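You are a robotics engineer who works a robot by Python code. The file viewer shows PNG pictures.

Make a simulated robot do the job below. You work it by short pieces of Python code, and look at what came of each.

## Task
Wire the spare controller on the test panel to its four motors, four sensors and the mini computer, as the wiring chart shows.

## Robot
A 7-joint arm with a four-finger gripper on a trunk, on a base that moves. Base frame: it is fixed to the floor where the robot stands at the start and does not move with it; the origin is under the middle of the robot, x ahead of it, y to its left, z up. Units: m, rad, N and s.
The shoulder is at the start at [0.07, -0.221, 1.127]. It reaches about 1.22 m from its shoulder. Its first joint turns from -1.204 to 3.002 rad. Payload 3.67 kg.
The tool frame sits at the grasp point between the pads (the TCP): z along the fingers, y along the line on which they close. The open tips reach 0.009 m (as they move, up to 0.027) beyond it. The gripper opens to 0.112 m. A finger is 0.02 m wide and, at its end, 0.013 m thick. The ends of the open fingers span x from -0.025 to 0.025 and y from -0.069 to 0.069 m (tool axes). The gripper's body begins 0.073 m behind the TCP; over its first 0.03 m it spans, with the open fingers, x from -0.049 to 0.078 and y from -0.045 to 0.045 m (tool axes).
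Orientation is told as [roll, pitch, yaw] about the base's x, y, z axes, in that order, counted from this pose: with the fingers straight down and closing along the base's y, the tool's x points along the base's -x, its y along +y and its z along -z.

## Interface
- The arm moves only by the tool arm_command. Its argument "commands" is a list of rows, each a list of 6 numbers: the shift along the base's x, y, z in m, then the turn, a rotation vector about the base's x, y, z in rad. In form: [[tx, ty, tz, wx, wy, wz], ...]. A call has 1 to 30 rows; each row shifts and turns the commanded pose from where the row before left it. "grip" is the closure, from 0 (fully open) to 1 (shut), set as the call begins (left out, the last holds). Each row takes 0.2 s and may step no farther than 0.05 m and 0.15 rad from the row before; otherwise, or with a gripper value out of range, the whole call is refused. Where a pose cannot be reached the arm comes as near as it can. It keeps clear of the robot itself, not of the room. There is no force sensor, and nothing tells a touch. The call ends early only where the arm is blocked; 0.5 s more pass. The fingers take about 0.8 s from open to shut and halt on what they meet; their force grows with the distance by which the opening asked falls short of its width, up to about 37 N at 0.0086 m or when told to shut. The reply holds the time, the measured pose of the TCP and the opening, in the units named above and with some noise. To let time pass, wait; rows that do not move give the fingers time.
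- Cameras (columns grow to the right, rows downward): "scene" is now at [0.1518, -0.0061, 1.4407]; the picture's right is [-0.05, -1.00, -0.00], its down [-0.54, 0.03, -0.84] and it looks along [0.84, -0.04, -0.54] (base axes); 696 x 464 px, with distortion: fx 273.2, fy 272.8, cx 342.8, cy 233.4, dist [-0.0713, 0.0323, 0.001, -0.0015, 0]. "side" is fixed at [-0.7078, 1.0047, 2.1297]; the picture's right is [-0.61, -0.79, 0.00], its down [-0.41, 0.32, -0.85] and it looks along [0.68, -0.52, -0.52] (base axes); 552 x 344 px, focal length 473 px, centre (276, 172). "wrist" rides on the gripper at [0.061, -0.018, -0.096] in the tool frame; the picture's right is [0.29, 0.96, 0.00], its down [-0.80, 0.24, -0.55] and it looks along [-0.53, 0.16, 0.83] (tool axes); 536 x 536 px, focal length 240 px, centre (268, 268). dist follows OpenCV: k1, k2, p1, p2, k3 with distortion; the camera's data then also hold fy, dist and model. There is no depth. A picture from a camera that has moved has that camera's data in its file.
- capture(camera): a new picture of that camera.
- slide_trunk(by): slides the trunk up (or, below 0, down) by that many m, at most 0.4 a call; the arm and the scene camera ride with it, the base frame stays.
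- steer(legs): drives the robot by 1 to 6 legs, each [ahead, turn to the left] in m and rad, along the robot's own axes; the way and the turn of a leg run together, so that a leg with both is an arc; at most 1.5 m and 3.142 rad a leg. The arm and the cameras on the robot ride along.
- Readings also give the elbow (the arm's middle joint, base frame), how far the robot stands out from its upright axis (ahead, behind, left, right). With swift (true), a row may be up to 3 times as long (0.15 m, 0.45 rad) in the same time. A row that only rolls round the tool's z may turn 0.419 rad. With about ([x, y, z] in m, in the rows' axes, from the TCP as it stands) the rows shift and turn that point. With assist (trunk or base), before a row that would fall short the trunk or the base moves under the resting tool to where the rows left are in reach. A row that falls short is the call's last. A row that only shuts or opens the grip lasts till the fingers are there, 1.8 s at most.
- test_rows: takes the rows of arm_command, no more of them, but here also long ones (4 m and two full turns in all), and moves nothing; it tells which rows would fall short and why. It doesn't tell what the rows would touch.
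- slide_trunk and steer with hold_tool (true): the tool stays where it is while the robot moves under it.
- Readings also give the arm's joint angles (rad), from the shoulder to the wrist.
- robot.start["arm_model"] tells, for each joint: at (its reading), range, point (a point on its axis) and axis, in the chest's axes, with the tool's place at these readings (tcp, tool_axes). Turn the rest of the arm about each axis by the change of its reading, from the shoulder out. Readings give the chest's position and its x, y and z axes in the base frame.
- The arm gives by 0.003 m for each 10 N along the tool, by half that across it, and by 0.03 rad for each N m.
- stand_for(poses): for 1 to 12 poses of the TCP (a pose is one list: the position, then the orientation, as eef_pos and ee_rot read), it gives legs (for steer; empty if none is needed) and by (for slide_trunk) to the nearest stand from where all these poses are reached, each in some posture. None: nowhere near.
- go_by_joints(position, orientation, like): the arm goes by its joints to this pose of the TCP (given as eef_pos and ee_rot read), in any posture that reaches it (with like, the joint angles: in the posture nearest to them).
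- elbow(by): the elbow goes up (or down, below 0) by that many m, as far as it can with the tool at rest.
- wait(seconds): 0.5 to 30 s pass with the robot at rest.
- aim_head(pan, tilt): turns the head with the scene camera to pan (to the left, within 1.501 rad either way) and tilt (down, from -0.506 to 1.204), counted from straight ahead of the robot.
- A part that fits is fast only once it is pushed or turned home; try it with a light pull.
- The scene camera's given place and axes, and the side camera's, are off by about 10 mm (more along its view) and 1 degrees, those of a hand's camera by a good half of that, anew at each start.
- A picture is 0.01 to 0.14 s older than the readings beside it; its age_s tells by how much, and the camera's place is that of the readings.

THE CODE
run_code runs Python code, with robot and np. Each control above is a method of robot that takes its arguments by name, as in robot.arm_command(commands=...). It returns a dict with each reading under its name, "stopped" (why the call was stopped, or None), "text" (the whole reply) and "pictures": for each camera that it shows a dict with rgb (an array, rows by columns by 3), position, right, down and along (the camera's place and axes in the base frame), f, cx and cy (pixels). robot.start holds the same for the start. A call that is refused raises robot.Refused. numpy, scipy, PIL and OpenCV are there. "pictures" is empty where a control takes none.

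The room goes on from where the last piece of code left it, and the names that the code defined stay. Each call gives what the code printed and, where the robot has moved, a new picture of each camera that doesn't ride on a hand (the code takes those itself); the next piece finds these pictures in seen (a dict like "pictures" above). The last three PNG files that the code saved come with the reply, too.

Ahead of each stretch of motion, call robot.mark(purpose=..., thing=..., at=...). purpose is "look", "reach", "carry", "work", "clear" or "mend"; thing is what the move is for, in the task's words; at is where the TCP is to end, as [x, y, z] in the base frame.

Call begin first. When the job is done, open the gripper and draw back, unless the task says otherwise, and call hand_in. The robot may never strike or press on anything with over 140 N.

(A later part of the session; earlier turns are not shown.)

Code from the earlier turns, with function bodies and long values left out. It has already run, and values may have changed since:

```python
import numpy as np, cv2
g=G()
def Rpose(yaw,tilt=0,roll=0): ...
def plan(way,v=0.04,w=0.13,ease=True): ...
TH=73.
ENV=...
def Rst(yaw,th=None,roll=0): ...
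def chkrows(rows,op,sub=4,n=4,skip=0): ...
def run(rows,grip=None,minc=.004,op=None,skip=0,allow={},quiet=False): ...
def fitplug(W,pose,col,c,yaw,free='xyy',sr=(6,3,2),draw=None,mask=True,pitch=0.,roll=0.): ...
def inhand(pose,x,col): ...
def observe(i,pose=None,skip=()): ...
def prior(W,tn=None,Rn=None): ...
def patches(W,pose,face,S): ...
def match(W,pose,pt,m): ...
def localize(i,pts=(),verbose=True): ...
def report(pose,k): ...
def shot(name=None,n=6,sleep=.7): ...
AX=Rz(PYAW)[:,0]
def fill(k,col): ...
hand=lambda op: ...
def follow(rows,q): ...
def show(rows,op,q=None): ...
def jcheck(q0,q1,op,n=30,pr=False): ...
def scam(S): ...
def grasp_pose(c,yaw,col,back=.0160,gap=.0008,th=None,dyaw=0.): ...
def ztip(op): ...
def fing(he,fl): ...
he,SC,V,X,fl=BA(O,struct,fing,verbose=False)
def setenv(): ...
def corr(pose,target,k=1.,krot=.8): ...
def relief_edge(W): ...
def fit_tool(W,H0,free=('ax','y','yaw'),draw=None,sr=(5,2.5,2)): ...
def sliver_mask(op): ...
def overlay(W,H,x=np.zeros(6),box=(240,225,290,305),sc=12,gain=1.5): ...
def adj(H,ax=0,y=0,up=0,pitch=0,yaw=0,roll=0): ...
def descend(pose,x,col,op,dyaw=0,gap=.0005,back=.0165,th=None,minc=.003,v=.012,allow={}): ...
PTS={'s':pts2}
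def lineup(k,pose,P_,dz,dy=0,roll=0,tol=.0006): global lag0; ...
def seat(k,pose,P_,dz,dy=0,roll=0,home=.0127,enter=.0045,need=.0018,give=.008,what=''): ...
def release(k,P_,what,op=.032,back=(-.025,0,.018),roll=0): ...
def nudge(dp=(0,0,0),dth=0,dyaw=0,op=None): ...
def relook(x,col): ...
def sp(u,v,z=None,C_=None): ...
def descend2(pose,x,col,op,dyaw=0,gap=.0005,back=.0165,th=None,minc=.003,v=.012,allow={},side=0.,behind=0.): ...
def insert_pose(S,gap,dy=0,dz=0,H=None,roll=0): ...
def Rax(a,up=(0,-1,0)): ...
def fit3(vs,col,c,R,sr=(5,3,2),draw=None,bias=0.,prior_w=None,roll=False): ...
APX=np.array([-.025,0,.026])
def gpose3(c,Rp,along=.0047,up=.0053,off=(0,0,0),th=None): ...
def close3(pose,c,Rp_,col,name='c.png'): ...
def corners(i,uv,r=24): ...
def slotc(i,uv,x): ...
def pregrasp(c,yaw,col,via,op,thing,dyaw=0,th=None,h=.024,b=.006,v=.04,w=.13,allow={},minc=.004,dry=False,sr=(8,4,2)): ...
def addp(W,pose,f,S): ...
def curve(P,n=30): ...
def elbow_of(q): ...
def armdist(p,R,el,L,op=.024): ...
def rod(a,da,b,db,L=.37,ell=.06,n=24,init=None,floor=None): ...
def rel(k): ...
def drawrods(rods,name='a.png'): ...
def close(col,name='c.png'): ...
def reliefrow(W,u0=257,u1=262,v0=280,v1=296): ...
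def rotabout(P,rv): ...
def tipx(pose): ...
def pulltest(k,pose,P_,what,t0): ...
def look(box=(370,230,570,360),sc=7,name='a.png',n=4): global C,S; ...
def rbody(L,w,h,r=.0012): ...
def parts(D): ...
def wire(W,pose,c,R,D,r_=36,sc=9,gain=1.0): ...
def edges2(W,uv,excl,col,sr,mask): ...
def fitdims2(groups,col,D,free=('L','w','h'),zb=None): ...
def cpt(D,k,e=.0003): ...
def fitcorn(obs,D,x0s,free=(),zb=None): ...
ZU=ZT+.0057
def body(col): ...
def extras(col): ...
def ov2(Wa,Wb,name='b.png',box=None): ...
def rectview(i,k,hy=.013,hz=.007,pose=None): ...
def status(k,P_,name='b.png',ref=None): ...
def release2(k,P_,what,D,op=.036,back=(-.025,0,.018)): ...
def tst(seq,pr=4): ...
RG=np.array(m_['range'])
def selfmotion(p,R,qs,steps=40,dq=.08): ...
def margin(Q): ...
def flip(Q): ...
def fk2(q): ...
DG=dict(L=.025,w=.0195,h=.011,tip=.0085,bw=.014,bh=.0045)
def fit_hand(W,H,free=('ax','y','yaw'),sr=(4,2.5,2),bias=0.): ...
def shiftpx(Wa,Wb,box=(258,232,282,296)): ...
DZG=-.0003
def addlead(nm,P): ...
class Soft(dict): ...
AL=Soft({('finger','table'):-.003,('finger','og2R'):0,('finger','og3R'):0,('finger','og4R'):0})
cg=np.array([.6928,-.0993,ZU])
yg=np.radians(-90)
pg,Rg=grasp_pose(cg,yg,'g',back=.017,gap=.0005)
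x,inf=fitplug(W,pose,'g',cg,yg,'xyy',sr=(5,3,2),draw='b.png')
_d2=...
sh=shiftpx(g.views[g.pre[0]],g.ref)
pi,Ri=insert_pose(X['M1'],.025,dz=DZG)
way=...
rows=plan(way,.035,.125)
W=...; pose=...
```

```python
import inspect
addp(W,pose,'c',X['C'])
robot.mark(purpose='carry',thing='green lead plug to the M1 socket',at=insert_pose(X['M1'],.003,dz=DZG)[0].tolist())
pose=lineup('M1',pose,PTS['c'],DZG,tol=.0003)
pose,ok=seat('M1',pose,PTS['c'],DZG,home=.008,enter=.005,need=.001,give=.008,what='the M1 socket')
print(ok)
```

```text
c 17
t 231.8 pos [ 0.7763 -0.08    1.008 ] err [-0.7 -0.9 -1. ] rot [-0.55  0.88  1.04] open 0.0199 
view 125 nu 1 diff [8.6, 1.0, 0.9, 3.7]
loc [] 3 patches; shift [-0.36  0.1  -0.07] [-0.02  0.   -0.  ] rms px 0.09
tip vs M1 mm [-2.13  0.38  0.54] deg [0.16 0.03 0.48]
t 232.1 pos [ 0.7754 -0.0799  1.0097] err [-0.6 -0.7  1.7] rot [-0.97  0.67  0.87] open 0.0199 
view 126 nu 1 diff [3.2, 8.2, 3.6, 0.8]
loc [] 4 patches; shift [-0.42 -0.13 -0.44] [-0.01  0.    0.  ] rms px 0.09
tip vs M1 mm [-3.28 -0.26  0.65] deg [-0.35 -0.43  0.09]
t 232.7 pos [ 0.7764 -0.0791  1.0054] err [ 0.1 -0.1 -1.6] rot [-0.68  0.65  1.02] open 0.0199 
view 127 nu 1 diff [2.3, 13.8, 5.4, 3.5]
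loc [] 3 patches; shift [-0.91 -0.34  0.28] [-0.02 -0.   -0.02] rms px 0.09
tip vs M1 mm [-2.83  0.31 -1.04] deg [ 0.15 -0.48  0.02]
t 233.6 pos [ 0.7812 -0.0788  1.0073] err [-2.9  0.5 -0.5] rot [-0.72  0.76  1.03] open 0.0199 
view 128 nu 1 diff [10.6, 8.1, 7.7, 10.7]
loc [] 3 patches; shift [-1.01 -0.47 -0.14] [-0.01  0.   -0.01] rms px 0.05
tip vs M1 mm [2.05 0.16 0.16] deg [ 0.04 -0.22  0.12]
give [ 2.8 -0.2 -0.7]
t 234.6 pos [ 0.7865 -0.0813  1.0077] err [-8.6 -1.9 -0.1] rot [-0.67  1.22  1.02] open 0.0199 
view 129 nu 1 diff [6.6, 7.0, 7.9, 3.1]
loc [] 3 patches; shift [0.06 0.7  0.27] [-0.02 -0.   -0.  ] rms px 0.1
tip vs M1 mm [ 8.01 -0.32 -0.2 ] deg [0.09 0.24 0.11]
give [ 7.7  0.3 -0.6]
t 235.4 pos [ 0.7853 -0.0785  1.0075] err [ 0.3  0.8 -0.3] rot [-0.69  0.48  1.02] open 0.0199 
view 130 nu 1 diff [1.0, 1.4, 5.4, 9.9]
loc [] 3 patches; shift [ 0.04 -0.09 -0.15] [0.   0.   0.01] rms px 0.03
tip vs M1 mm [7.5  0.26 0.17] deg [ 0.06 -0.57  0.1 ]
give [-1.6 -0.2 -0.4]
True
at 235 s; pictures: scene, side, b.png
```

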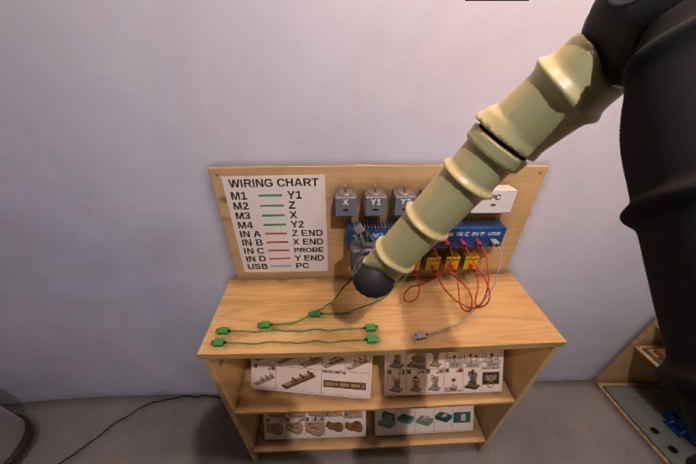

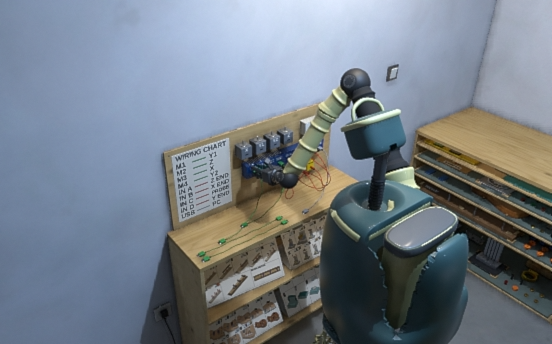

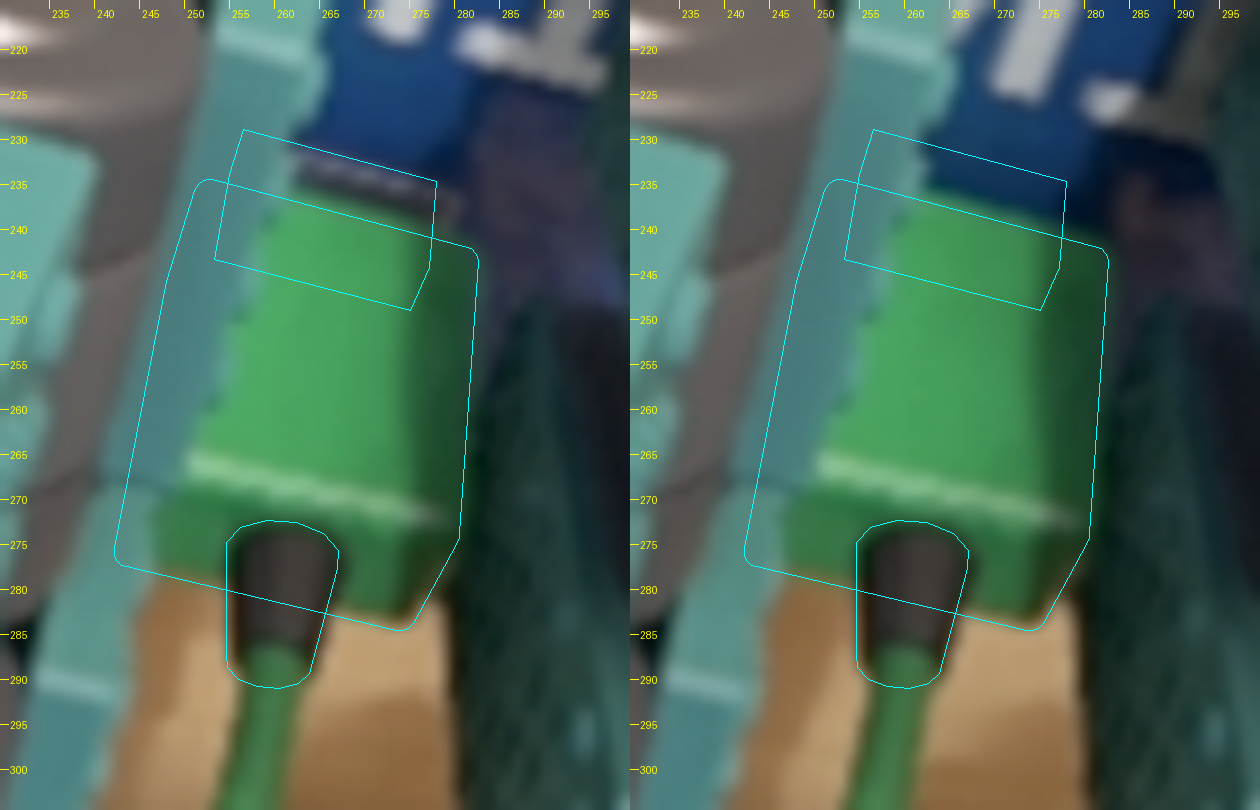

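```python
pose=release2('M1',PTS['c'],'the M1 socket',DG,op=.034)
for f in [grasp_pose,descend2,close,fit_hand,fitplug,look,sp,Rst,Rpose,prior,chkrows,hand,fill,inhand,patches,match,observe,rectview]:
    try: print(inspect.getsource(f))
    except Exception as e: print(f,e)
print({k:np.round(v,3).tolist() for k,v in ENV.items()})
```

```text
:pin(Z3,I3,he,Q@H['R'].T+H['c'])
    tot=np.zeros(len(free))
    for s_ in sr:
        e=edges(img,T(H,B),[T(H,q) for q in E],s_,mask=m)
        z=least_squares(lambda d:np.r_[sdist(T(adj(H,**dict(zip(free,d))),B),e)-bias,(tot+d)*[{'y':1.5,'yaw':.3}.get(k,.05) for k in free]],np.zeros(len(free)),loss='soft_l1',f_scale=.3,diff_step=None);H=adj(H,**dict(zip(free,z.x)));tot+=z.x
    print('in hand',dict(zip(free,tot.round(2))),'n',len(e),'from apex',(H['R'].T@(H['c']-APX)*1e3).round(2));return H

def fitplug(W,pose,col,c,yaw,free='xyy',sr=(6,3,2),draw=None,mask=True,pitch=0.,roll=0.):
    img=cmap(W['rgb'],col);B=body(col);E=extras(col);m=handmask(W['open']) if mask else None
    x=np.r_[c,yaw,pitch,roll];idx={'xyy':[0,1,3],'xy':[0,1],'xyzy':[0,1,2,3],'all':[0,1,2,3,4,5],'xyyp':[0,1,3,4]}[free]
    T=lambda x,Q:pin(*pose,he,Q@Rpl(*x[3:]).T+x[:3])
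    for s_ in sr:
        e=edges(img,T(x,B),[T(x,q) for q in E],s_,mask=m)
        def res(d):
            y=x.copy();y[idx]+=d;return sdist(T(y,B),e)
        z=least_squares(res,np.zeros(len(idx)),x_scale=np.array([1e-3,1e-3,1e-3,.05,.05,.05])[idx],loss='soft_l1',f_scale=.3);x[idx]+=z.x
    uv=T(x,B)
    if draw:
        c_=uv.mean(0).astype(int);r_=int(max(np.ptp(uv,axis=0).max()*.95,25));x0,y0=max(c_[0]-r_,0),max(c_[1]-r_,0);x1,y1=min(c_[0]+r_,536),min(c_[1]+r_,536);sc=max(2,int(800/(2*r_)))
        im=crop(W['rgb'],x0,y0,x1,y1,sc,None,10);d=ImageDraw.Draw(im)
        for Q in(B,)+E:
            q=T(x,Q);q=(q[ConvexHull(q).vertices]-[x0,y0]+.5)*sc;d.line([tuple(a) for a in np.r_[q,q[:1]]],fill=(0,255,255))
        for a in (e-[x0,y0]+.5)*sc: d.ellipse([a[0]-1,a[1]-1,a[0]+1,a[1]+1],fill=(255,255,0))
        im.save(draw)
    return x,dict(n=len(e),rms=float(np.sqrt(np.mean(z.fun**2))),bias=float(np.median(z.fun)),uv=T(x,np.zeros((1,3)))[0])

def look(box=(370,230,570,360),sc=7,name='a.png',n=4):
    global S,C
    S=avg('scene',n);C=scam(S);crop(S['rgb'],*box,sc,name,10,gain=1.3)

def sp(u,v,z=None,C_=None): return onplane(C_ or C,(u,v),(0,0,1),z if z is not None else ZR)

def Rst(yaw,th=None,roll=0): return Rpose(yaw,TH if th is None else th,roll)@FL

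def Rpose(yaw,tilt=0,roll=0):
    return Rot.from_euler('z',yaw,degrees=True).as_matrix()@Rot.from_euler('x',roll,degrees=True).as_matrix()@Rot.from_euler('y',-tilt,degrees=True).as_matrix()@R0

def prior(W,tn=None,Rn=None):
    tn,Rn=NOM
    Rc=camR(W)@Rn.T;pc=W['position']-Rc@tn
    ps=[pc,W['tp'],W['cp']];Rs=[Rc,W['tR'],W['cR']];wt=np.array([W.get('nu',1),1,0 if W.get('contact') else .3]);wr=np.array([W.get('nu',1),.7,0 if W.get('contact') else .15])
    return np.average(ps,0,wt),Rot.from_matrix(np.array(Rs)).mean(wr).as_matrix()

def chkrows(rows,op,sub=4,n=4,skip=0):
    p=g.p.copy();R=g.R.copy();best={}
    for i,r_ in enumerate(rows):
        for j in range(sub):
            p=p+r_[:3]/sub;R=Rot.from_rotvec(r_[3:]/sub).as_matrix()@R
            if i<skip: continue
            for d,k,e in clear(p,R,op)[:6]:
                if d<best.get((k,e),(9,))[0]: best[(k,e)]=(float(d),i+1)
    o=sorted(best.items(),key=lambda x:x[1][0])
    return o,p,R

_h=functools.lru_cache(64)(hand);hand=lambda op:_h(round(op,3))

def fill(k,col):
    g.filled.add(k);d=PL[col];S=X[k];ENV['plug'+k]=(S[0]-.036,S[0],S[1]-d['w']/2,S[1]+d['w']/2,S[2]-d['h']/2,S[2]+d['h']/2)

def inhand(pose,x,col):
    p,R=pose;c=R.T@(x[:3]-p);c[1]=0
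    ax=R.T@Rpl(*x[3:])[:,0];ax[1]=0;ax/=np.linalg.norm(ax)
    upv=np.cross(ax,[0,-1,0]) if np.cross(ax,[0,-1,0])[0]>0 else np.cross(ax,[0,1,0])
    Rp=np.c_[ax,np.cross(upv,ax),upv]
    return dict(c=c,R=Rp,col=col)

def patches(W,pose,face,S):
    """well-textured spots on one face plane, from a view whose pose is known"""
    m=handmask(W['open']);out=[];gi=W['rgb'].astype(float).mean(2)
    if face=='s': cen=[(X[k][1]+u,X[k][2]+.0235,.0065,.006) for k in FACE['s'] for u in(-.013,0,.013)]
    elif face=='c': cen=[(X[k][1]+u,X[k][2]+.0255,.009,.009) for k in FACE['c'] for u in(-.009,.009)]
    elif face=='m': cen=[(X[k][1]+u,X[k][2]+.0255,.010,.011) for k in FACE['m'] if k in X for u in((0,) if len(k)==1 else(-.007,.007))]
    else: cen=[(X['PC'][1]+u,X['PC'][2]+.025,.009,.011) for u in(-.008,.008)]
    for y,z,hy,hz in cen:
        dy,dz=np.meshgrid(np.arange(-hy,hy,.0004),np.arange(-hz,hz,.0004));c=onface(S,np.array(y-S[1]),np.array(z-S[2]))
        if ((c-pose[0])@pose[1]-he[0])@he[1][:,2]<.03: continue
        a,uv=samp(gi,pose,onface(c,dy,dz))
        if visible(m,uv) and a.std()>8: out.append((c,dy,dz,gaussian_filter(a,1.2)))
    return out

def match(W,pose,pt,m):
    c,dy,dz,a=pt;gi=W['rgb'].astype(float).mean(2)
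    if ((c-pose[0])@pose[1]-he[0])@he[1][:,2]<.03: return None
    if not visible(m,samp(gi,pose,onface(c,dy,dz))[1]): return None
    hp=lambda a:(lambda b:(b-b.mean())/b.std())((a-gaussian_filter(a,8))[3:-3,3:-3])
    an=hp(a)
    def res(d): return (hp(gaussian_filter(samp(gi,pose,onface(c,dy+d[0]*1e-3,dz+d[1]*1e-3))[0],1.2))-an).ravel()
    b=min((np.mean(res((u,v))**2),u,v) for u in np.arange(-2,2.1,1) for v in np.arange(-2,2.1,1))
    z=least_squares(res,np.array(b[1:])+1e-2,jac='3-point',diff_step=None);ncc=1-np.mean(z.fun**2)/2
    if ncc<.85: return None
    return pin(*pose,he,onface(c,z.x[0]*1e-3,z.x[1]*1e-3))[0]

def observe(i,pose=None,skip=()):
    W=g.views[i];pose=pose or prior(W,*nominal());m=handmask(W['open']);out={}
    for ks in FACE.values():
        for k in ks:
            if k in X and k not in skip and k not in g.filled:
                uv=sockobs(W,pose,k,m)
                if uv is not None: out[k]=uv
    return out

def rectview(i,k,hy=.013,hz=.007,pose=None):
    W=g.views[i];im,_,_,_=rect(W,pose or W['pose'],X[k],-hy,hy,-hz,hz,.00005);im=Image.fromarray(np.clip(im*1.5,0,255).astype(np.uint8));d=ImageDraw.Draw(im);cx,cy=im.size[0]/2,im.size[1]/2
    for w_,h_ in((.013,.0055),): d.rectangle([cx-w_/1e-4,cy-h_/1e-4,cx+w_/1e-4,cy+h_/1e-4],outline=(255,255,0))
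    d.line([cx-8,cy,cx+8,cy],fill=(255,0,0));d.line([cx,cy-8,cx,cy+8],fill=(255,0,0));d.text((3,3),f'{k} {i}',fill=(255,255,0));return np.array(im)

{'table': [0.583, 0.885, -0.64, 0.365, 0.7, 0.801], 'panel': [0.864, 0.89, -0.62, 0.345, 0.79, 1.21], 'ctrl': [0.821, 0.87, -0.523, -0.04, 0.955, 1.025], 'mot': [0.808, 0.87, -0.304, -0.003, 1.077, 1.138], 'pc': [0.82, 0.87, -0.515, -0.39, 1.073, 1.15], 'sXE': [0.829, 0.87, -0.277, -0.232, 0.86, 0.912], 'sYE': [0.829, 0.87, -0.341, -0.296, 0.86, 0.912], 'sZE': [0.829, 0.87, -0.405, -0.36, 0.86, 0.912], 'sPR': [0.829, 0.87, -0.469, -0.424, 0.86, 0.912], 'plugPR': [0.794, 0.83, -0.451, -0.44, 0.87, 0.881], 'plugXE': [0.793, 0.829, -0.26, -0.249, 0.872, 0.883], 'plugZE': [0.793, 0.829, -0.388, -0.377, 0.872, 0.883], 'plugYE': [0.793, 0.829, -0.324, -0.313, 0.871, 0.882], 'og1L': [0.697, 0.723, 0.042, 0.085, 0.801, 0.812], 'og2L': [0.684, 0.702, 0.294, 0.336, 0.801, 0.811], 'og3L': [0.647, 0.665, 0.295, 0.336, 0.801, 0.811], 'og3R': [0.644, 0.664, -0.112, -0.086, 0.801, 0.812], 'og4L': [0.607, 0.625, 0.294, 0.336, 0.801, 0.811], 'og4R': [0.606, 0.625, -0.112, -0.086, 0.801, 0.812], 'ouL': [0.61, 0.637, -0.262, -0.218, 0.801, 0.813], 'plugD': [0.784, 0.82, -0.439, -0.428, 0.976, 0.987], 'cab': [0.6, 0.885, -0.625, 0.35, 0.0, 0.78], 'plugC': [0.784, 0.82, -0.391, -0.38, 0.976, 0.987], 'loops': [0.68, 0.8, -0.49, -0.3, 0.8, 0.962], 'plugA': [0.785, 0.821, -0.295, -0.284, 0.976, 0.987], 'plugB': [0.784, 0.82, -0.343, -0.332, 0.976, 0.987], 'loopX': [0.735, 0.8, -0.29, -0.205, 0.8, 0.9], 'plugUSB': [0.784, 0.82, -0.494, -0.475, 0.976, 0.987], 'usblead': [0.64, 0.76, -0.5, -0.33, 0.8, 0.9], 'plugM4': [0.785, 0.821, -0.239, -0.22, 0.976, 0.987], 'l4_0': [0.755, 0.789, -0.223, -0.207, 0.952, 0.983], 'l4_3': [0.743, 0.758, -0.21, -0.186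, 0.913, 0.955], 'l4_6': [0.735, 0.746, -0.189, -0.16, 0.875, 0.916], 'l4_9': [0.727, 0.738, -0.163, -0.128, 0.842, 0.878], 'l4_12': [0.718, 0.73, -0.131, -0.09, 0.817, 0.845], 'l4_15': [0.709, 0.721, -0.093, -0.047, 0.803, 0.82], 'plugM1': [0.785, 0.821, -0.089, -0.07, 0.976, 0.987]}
at 237 s; pictures: scene, side, a.png, c.png
```

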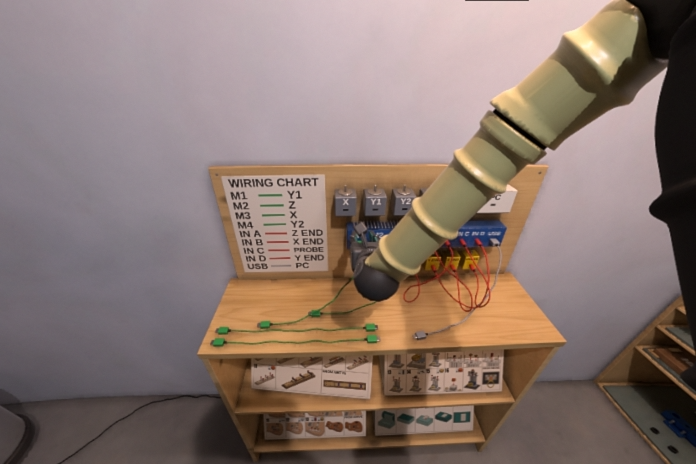

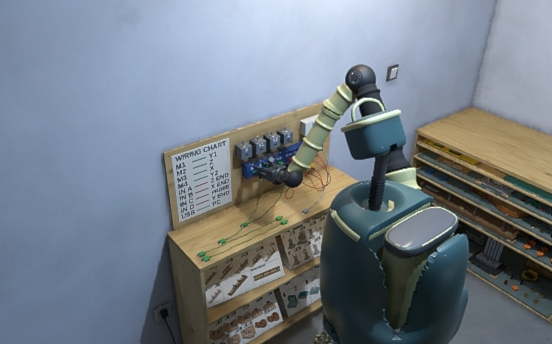

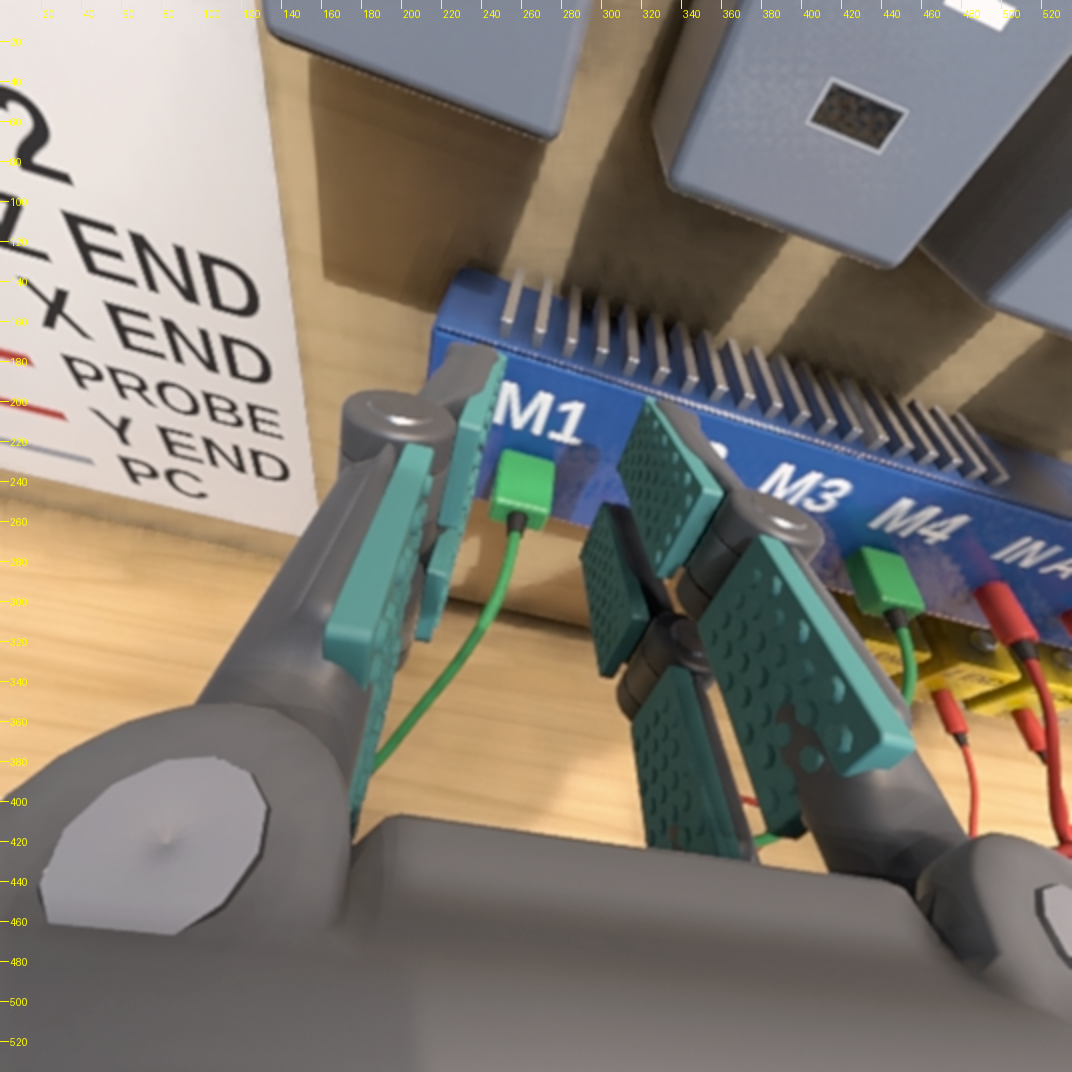

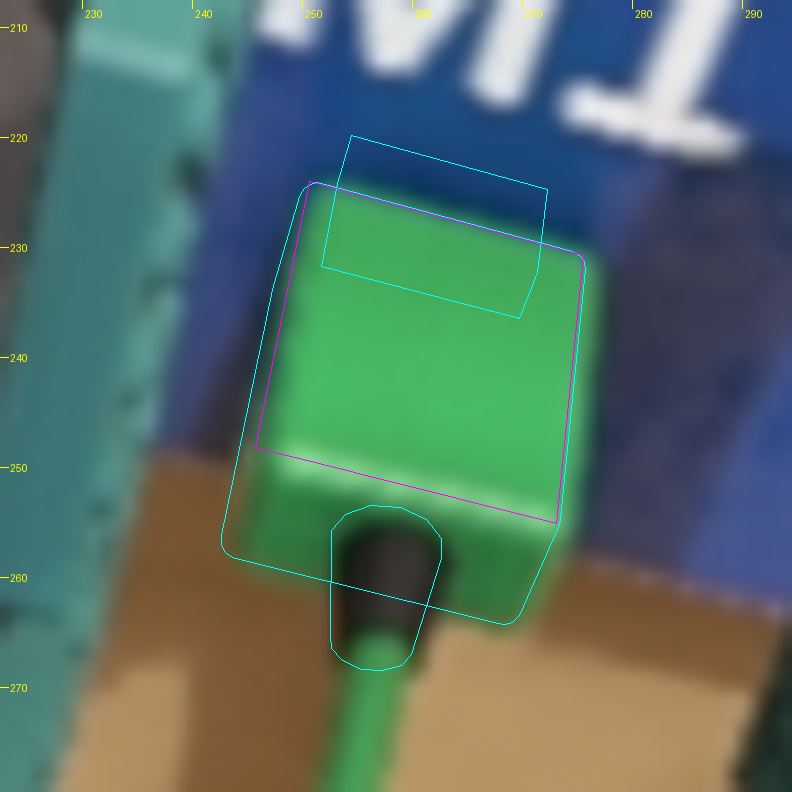

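```python
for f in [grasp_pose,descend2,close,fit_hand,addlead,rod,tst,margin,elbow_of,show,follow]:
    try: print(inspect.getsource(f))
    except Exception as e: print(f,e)
look((200,250,460,360),6)
print(g.p, g.last['joint angles'], TH, APX)
```

```text
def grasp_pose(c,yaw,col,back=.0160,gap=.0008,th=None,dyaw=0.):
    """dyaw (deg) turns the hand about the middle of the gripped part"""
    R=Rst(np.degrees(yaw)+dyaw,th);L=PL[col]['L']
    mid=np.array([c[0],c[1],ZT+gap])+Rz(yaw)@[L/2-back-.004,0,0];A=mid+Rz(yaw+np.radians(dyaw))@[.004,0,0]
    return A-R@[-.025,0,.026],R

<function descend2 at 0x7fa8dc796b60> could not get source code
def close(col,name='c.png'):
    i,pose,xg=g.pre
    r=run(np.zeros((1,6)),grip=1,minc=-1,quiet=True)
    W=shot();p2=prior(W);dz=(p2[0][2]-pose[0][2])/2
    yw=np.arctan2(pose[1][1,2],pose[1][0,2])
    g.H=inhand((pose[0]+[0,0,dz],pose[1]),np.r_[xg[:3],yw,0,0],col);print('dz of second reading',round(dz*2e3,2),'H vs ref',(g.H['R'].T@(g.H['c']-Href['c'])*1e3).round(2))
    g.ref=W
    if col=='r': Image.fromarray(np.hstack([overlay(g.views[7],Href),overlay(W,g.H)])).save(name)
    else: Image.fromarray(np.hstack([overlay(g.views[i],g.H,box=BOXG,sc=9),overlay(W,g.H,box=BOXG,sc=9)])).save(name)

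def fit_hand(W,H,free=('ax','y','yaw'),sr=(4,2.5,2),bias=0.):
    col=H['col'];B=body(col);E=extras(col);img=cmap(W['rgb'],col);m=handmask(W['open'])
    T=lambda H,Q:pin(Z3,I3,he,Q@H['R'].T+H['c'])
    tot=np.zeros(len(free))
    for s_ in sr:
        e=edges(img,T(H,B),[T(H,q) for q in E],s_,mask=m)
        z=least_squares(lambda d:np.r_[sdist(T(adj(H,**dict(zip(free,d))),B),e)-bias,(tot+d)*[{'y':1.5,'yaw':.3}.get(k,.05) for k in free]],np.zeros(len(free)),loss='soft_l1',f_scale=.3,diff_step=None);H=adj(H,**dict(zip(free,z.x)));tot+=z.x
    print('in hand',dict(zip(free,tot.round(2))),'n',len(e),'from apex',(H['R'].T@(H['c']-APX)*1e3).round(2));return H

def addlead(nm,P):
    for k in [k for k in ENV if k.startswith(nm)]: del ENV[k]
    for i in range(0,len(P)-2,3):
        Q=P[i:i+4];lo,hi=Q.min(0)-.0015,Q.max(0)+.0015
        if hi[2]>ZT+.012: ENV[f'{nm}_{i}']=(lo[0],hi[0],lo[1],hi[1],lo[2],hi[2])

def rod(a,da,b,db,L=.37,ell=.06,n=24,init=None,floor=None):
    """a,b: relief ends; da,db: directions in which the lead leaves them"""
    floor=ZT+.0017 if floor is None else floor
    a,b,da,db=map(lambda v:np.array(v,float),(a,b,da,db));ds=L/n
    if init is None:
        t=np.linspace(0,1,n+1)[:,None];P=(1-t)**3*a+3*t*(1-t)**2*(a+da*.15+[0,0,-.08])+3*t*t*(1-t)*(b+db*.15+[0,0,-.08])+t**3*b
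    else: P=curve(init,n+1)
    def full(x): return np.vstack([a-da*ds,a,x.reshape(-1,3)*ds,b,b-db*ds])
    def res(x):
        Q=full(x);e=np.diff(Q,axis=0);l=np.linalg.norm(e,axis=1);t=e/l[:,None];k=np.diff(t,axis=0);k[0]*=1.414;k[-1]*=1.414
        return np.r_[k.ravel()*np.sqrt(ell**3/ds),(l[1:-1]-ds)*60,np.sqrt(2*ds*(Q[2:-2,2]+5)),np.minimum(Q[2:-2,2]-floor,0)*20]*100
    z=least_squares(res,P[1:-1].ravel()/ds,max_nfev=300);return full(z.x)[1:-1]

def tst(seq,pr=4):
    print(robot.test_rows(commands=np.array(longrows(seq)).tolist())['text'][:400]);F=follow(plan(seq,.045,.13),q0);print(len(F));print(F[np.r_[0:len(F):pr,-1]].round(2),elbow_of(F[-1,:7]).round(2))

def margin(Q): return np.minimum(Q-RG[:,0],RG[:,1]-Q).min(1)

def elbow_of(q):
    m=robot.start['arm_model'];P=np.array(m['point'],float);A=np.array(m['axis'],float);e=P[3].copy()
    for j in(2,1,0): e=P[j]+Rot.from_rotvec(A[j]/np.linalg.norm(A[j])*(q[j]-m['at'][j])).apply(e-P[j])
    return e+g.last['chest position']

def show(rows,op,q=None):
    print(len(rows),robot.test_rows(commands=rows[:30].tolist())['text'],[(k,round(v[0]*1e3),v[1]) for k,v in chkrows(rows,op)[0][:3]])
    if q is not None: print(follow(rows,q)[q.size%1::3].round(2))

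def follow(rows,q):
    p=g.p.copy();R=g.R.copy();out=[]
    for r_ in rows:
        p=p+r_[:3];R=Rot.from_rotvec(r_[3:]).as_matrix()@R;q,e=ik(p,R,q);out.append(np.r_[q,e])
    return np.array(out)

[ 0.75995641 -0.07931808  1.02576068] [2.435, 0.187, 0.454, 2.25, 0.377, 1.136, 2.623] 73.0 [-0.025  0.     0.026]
at 237 s; pictures: a.png
```

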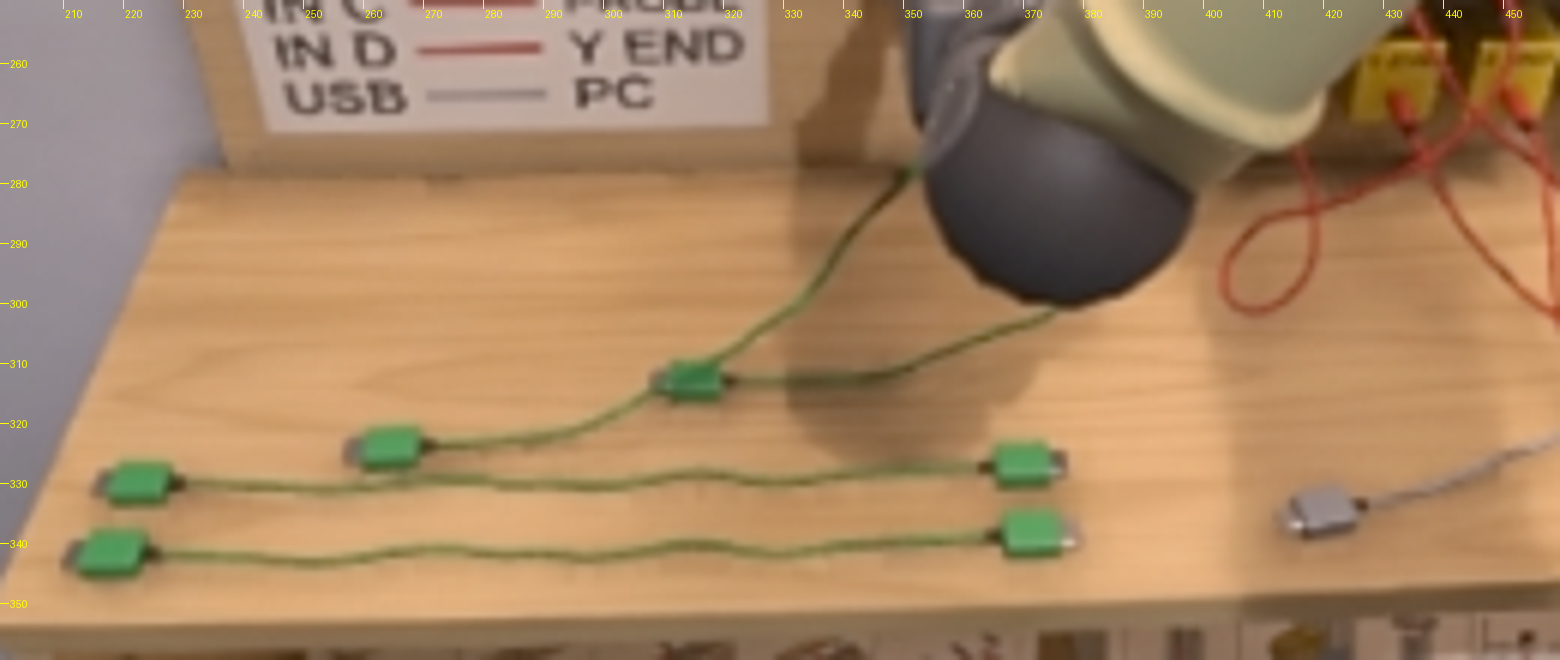

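```python
for nm,(u,v) in dict(g3R=(370,326.8),g4R=(371.2,338.2),g1L=(314.8,313),g2L=(264.7,324),g3L=(222.5,330),g4L=(218,341.7),uL=(419.5,334.3)).items(): print(nm,sp(u,v,ZU).round(4))
print(AL, type(AL))
ENV['og2L']=(.663,.686,.18,.225,.801,.812)
rel=None if False else rel
a=X['M1']-AX*.036;b=np.array([.675,.18,ZU])
Pl=rod(a,-AX,b,[0,-1,0]);print(Pl.round(3)[::3]);addlead('l1',Pl)
cg=np.array([.6545,-.0995,ZU]);yg=np.radians(-90)
pg,Rg=grasp_pose(cg,yg,'g',back=.017,gap=.0005); pp=pg+[-.005,.004,.017]
way=[(g.p+[-.05,.02,0],Rst(-12,70)),(np.array([.675,-.06,.965]),Rst(-55,62)),(pp+[-.012,.003,.035],Rst(-86,70)),(pp,Rg)]
rows=plan(way,.045,.13);q0=np.array(g.last['joint angles']);show(rows,.03,q0);print(pg,pp)
print([(k,round(v[0]*1e3),v[1]) for k,v in chkrows(rows,.03)[0][:10]])
```

```text
g3R [ 0.6534 -0.0998  0.8062]
g4R [ 0.6159 -0.0988  0.8062]
g1L [0.7087 0.0578 0.8062]
g2L [0.6722 0.1985 0.8062]
g3L [0.6537 0.3132 0.8062]
g4L [0.6158 0.313  0.8062]
uL [ 0.6224 -0.233   0.8062]
{('finger', 'table'): -0.003, ('finger', 'og2R'): 0, ('finger', 'og3R'): 0, ('finger', 'og4R'): 0} <class 'Soft'>
[[ 0.785 -0.079  0.982]
 [ 0.753 -0.066  0.954]
 [ 0.74  -0.045  0.915]
 [ 0.729 -0.02   0.877]
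 [ 0.719  0.011  0.844]
 [ 0.706  0.048  0.819]
 [ 0.693  0.09   0.805]
 [ 0.681  0.134  0.803]
 [ 0.675  0.18   0.806]]
14 every row is in reach [(('finger', 'og4R'), 6, 14), (('finger', 'og3R'), 6, 14), (('palm', 'l1_12'), 10, 14)]
[[ 2.45  0.14  0.5   2.27  0.52  1.2   2.63  0.  ]
 [ 2.45  0.03  0.63  2.23  1.04  1.34  2.64  0.  ]
 [ 2.35 -0.03  0.68  2.09  1.4   1.47  2.69  0.  ]
 [ 2.24 -0.11  0.66  1.95  1.68  1.63  2.82  0.  ]
 [ 2.06 -0.18  0.58  1.76  1.91  1.76  2.98  0.  ]]
[ 0.6545     -0.07744537  0.83254075] [ 0.6495     -0.07344537  0.84954075]
[(('finger', 'og4R'), 6, 14), (('finger', 'og3R'), 6, 14), (('palm', 'l1_12'), 10, 14), (('finger', 'l1_0'), 12, 1), (('finger', 'plugM1'), 15, 1), (('knuckle', 'l1_12'), 16, 14), (('finger', 'table'), 17, 14), (('palm', 'l1_9'), 23, 14), (('finger', 'l1_3'), 23, 7), (('knuckle', 'l1_0'), 28, 1)]
at 237 s; pictures: scene, side
```

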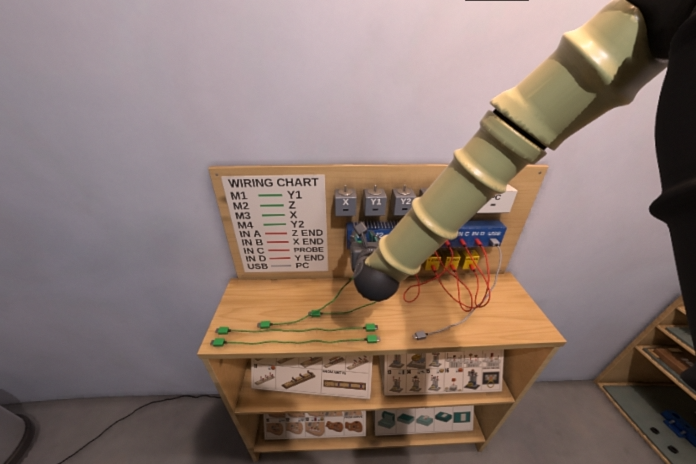

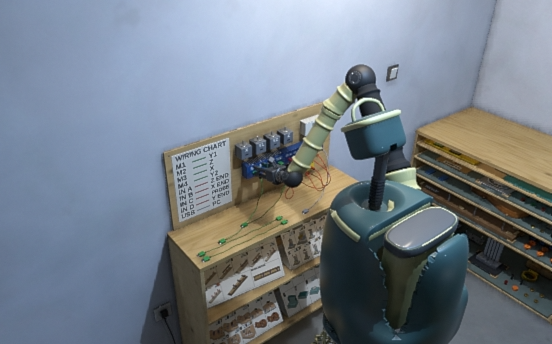

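```python
print(RG.T)
print(robot.test_rows(commands=plan(way+[(pg,Rg)],.045,.13).tolist())['text'])
robot.mark(purpose='reach',thing='plug of the third green lead (for M2)',at=pg.tolist())
r=run(rows,grip=1-.026/.112,allow=AL)
W=shot('a.png');pose=prior(W)
x,info=fitplug(W,pose,'g',cg,yg,draw='c.png');print(x[:3].round(4),np.degrees(x[3]),info)
```

```text
[[-1.15192 -0.40143 -2.56563  0.03491 -2.86234 -2.00713 -3.00197]
 [ 2.96706  2.56563  2.56563  2.51327  2.86234  2.00713  3.00197]]
every row is in reach
clear [('finger/og4R', 6.2, 14), ('finger/og3R', 6.7, 14), ('palm/l1_12', 10.3, 14)] rows 14
t 240.3 pos [ 0.6488 -0.0735  0.8506] err [-0.7 -0.1  1.1] rot [0.5  0.64 1.02] open 0.0259 ('q', [2.028, -0.216, 0.529, 1.71, 1.934, 1.744, 2.962], 'el', [0.5356, -0.0923, 1.3238], 'ch', [-0.0002, -0.0008, 1.1322])
view 132 nu 1 diff [5.8, 10.0, 4.2, 3.7]
[ 0.6536 -0.0991  0.8062] -90.21717055131018 {'n': 46, 'rms': 0.3725128570719491, 'bias': 0.042593248663308714, 'uv': array([249.25213268, 269.86278618])}
at 240 s; pictures: scene, side, a.png, c.png
```

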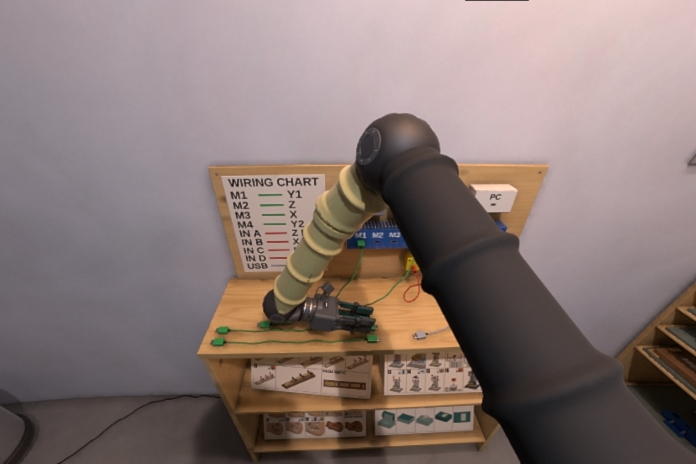

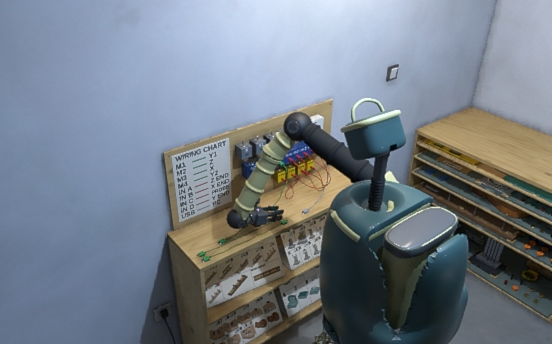

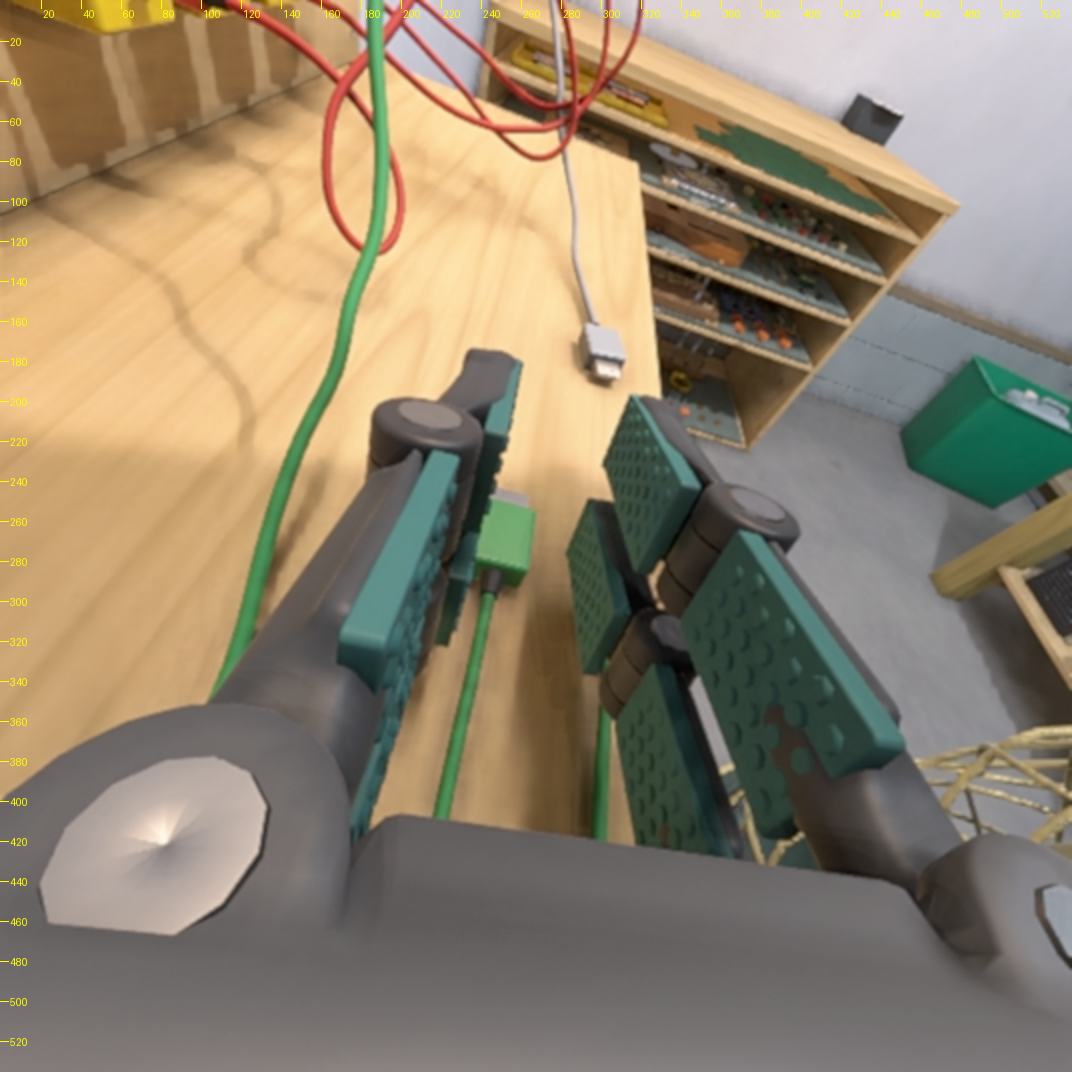

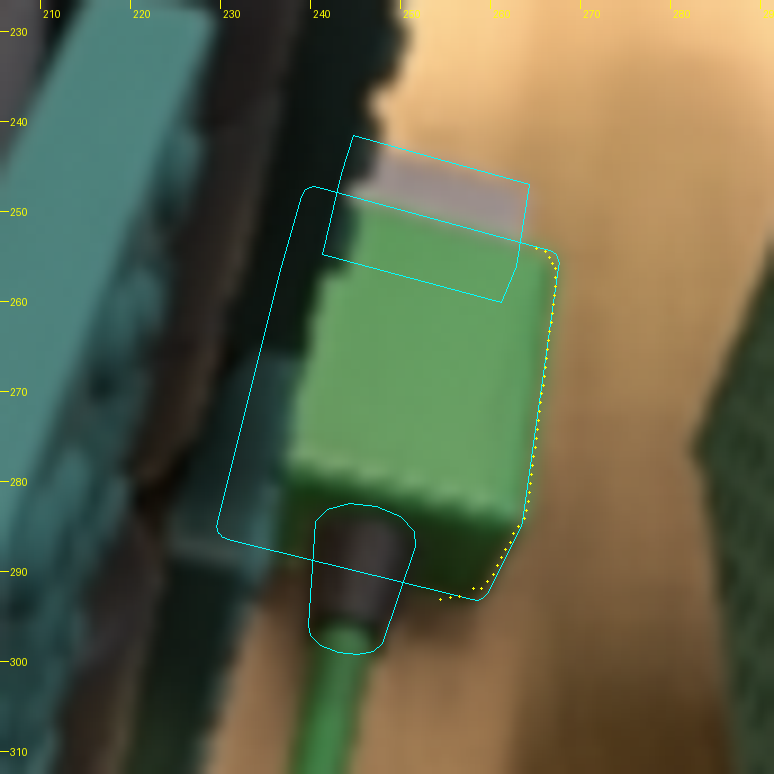

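```python
res=descend2(pose,x,'g',.026,back=.0172,allow=AL,minc=.002,v=.01)
print(type(res))
```

```text
clear [('finger/table', -0.2, 4), ('finger/og3R', 2.5, 3), ('finger/og4R', 3.0, 2)] rows 4
t 241.3 pos [ 0.654  -0.0772  0.8337] err [-0.8 -0.1  1.7] rot [0.77 0.63 0.74] open 0.0259 ('q', [1.995, -0.218, 0.508, 1.681, 1.934, 1.737, 2.972], 'el', [0.5427, -0.0898, 1.3115], 'ch', [-0.0001, -0.0009, 1.1322])
view 133 nu 1 diff [1.4, 9.7, 5.1, 7.7]
pose-target [-0.2 -0.9  0.4] [0.31 0.12 0.03]
centre from apex (along, side, up) mm [4.18 0.16 4.95] dyaw 0.4 free z -0.1 n 41 rms 0.17
<class 'tuple'>
at 241 s; pictures: scene, side, b.png
```

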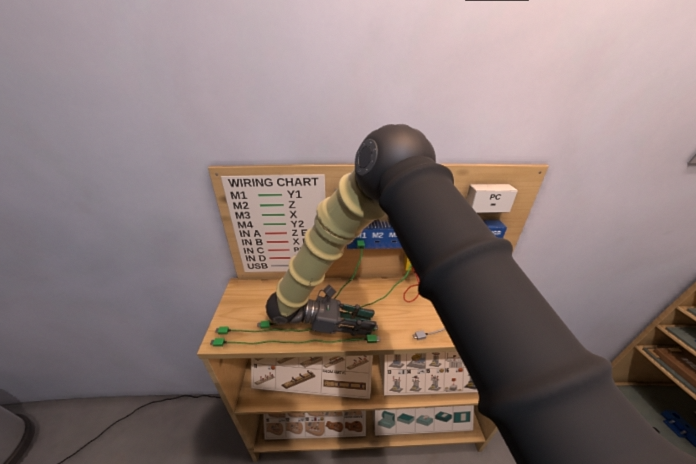

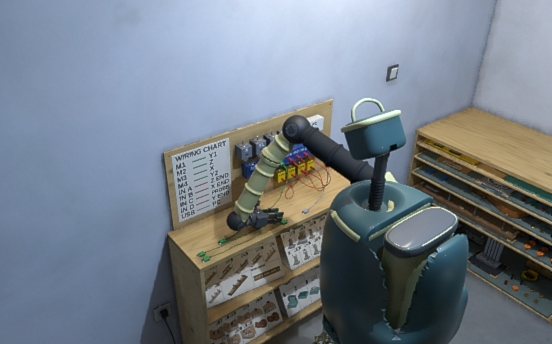

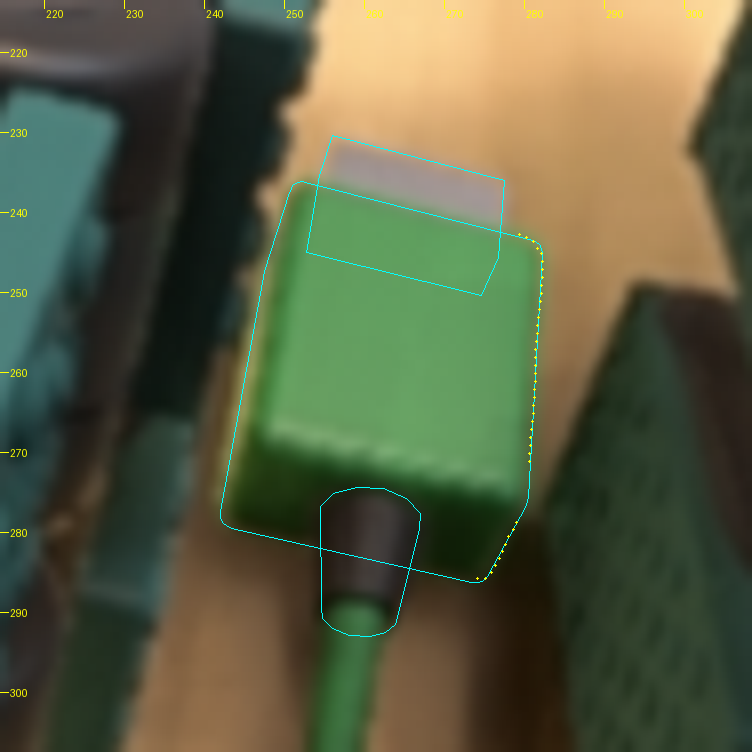

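```python
close('g');g.H=fit_hand(g.ref,g.H);del ENV['og3R']
print('pitch',g.pitch)
pi_,Ri_=insert_pose(X['M2'],.025,dz=DZG);print(pi_)
way=[(g.p+[0,0,.035],g.R),(np.array([.665,-.105,.94]),Rst(-68,65)),(np.array([.705,-.125,1.003]),Rst(-26,69)),(pi_,Ri_)]
rows=plan(way,.04,.13);q0=np.array(g.last['joint angles']);show(rows,.02,q0)
print([(k,round(v[0]*1e3),v[1]) for k,v in chkrows(rows,.02)[0][:10]])
```

```text
t 241.9 pos [ 0.6542 -0.0773  0.8334] err [-0.6 -0.2  1.4] rot [0.77 0.67 0.63] open 0.02 
view 134 nu 1 diff [8.5, 18.5, 9.1, 4.2]
dz of second reading -0.27 H vs ref [-0.8   0.   -0.44]
in hand {'ax': np.float64(-0.07), 'y': np.float64(-0.02), 'yaw': np.float64(-0.46)} n 25 from apex [4.11 0.01 5.08]
pitch -0.4
[ 0.75340557 -0.12933492  1.00776621]
15 every row is in reach [(('palm', 'l1_12'), 3, 1), (('finger', 'table'), 6, 1), (('finger', 'og4R'), 6, 1)]
[[ 2.04 -0.21  0.52  1.7   1.95  1.76  2.97  0.  ]
 [ 2.23 -0.11  0.59  1.93  1.72  1.61  2.85  0.  ]
 [ 2.36 -0.04  0.58  2.12  1.41  1.46  2.76  0.  ]
 [ 2.45  0.03  0.51  2.25  1.02  1.32  2.71  0.  ]
 [ 2.46  0.14  0.4   2.3   0.52  1.2   2.7   0.  ]]
[(('palm', 'l1_12'), 3, 1), (('finger', 'table'), 6, 1), (('finger', 'og4R'), 6, 1), (('knuckle', 'l1_12'), 13, 1), (('box', 'table'), 15, 1), (('box', 'l1_15'), 15, 1), (('palm', 'l1_9'), 16, 1), (('finger', 'plugM1'), 20, 15), (('knuckle', 'l1_9'), 21, 1), (('finger', 'l1_0'), 25, 15)]
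at 242 s; pictures: scene, side, c.png
```

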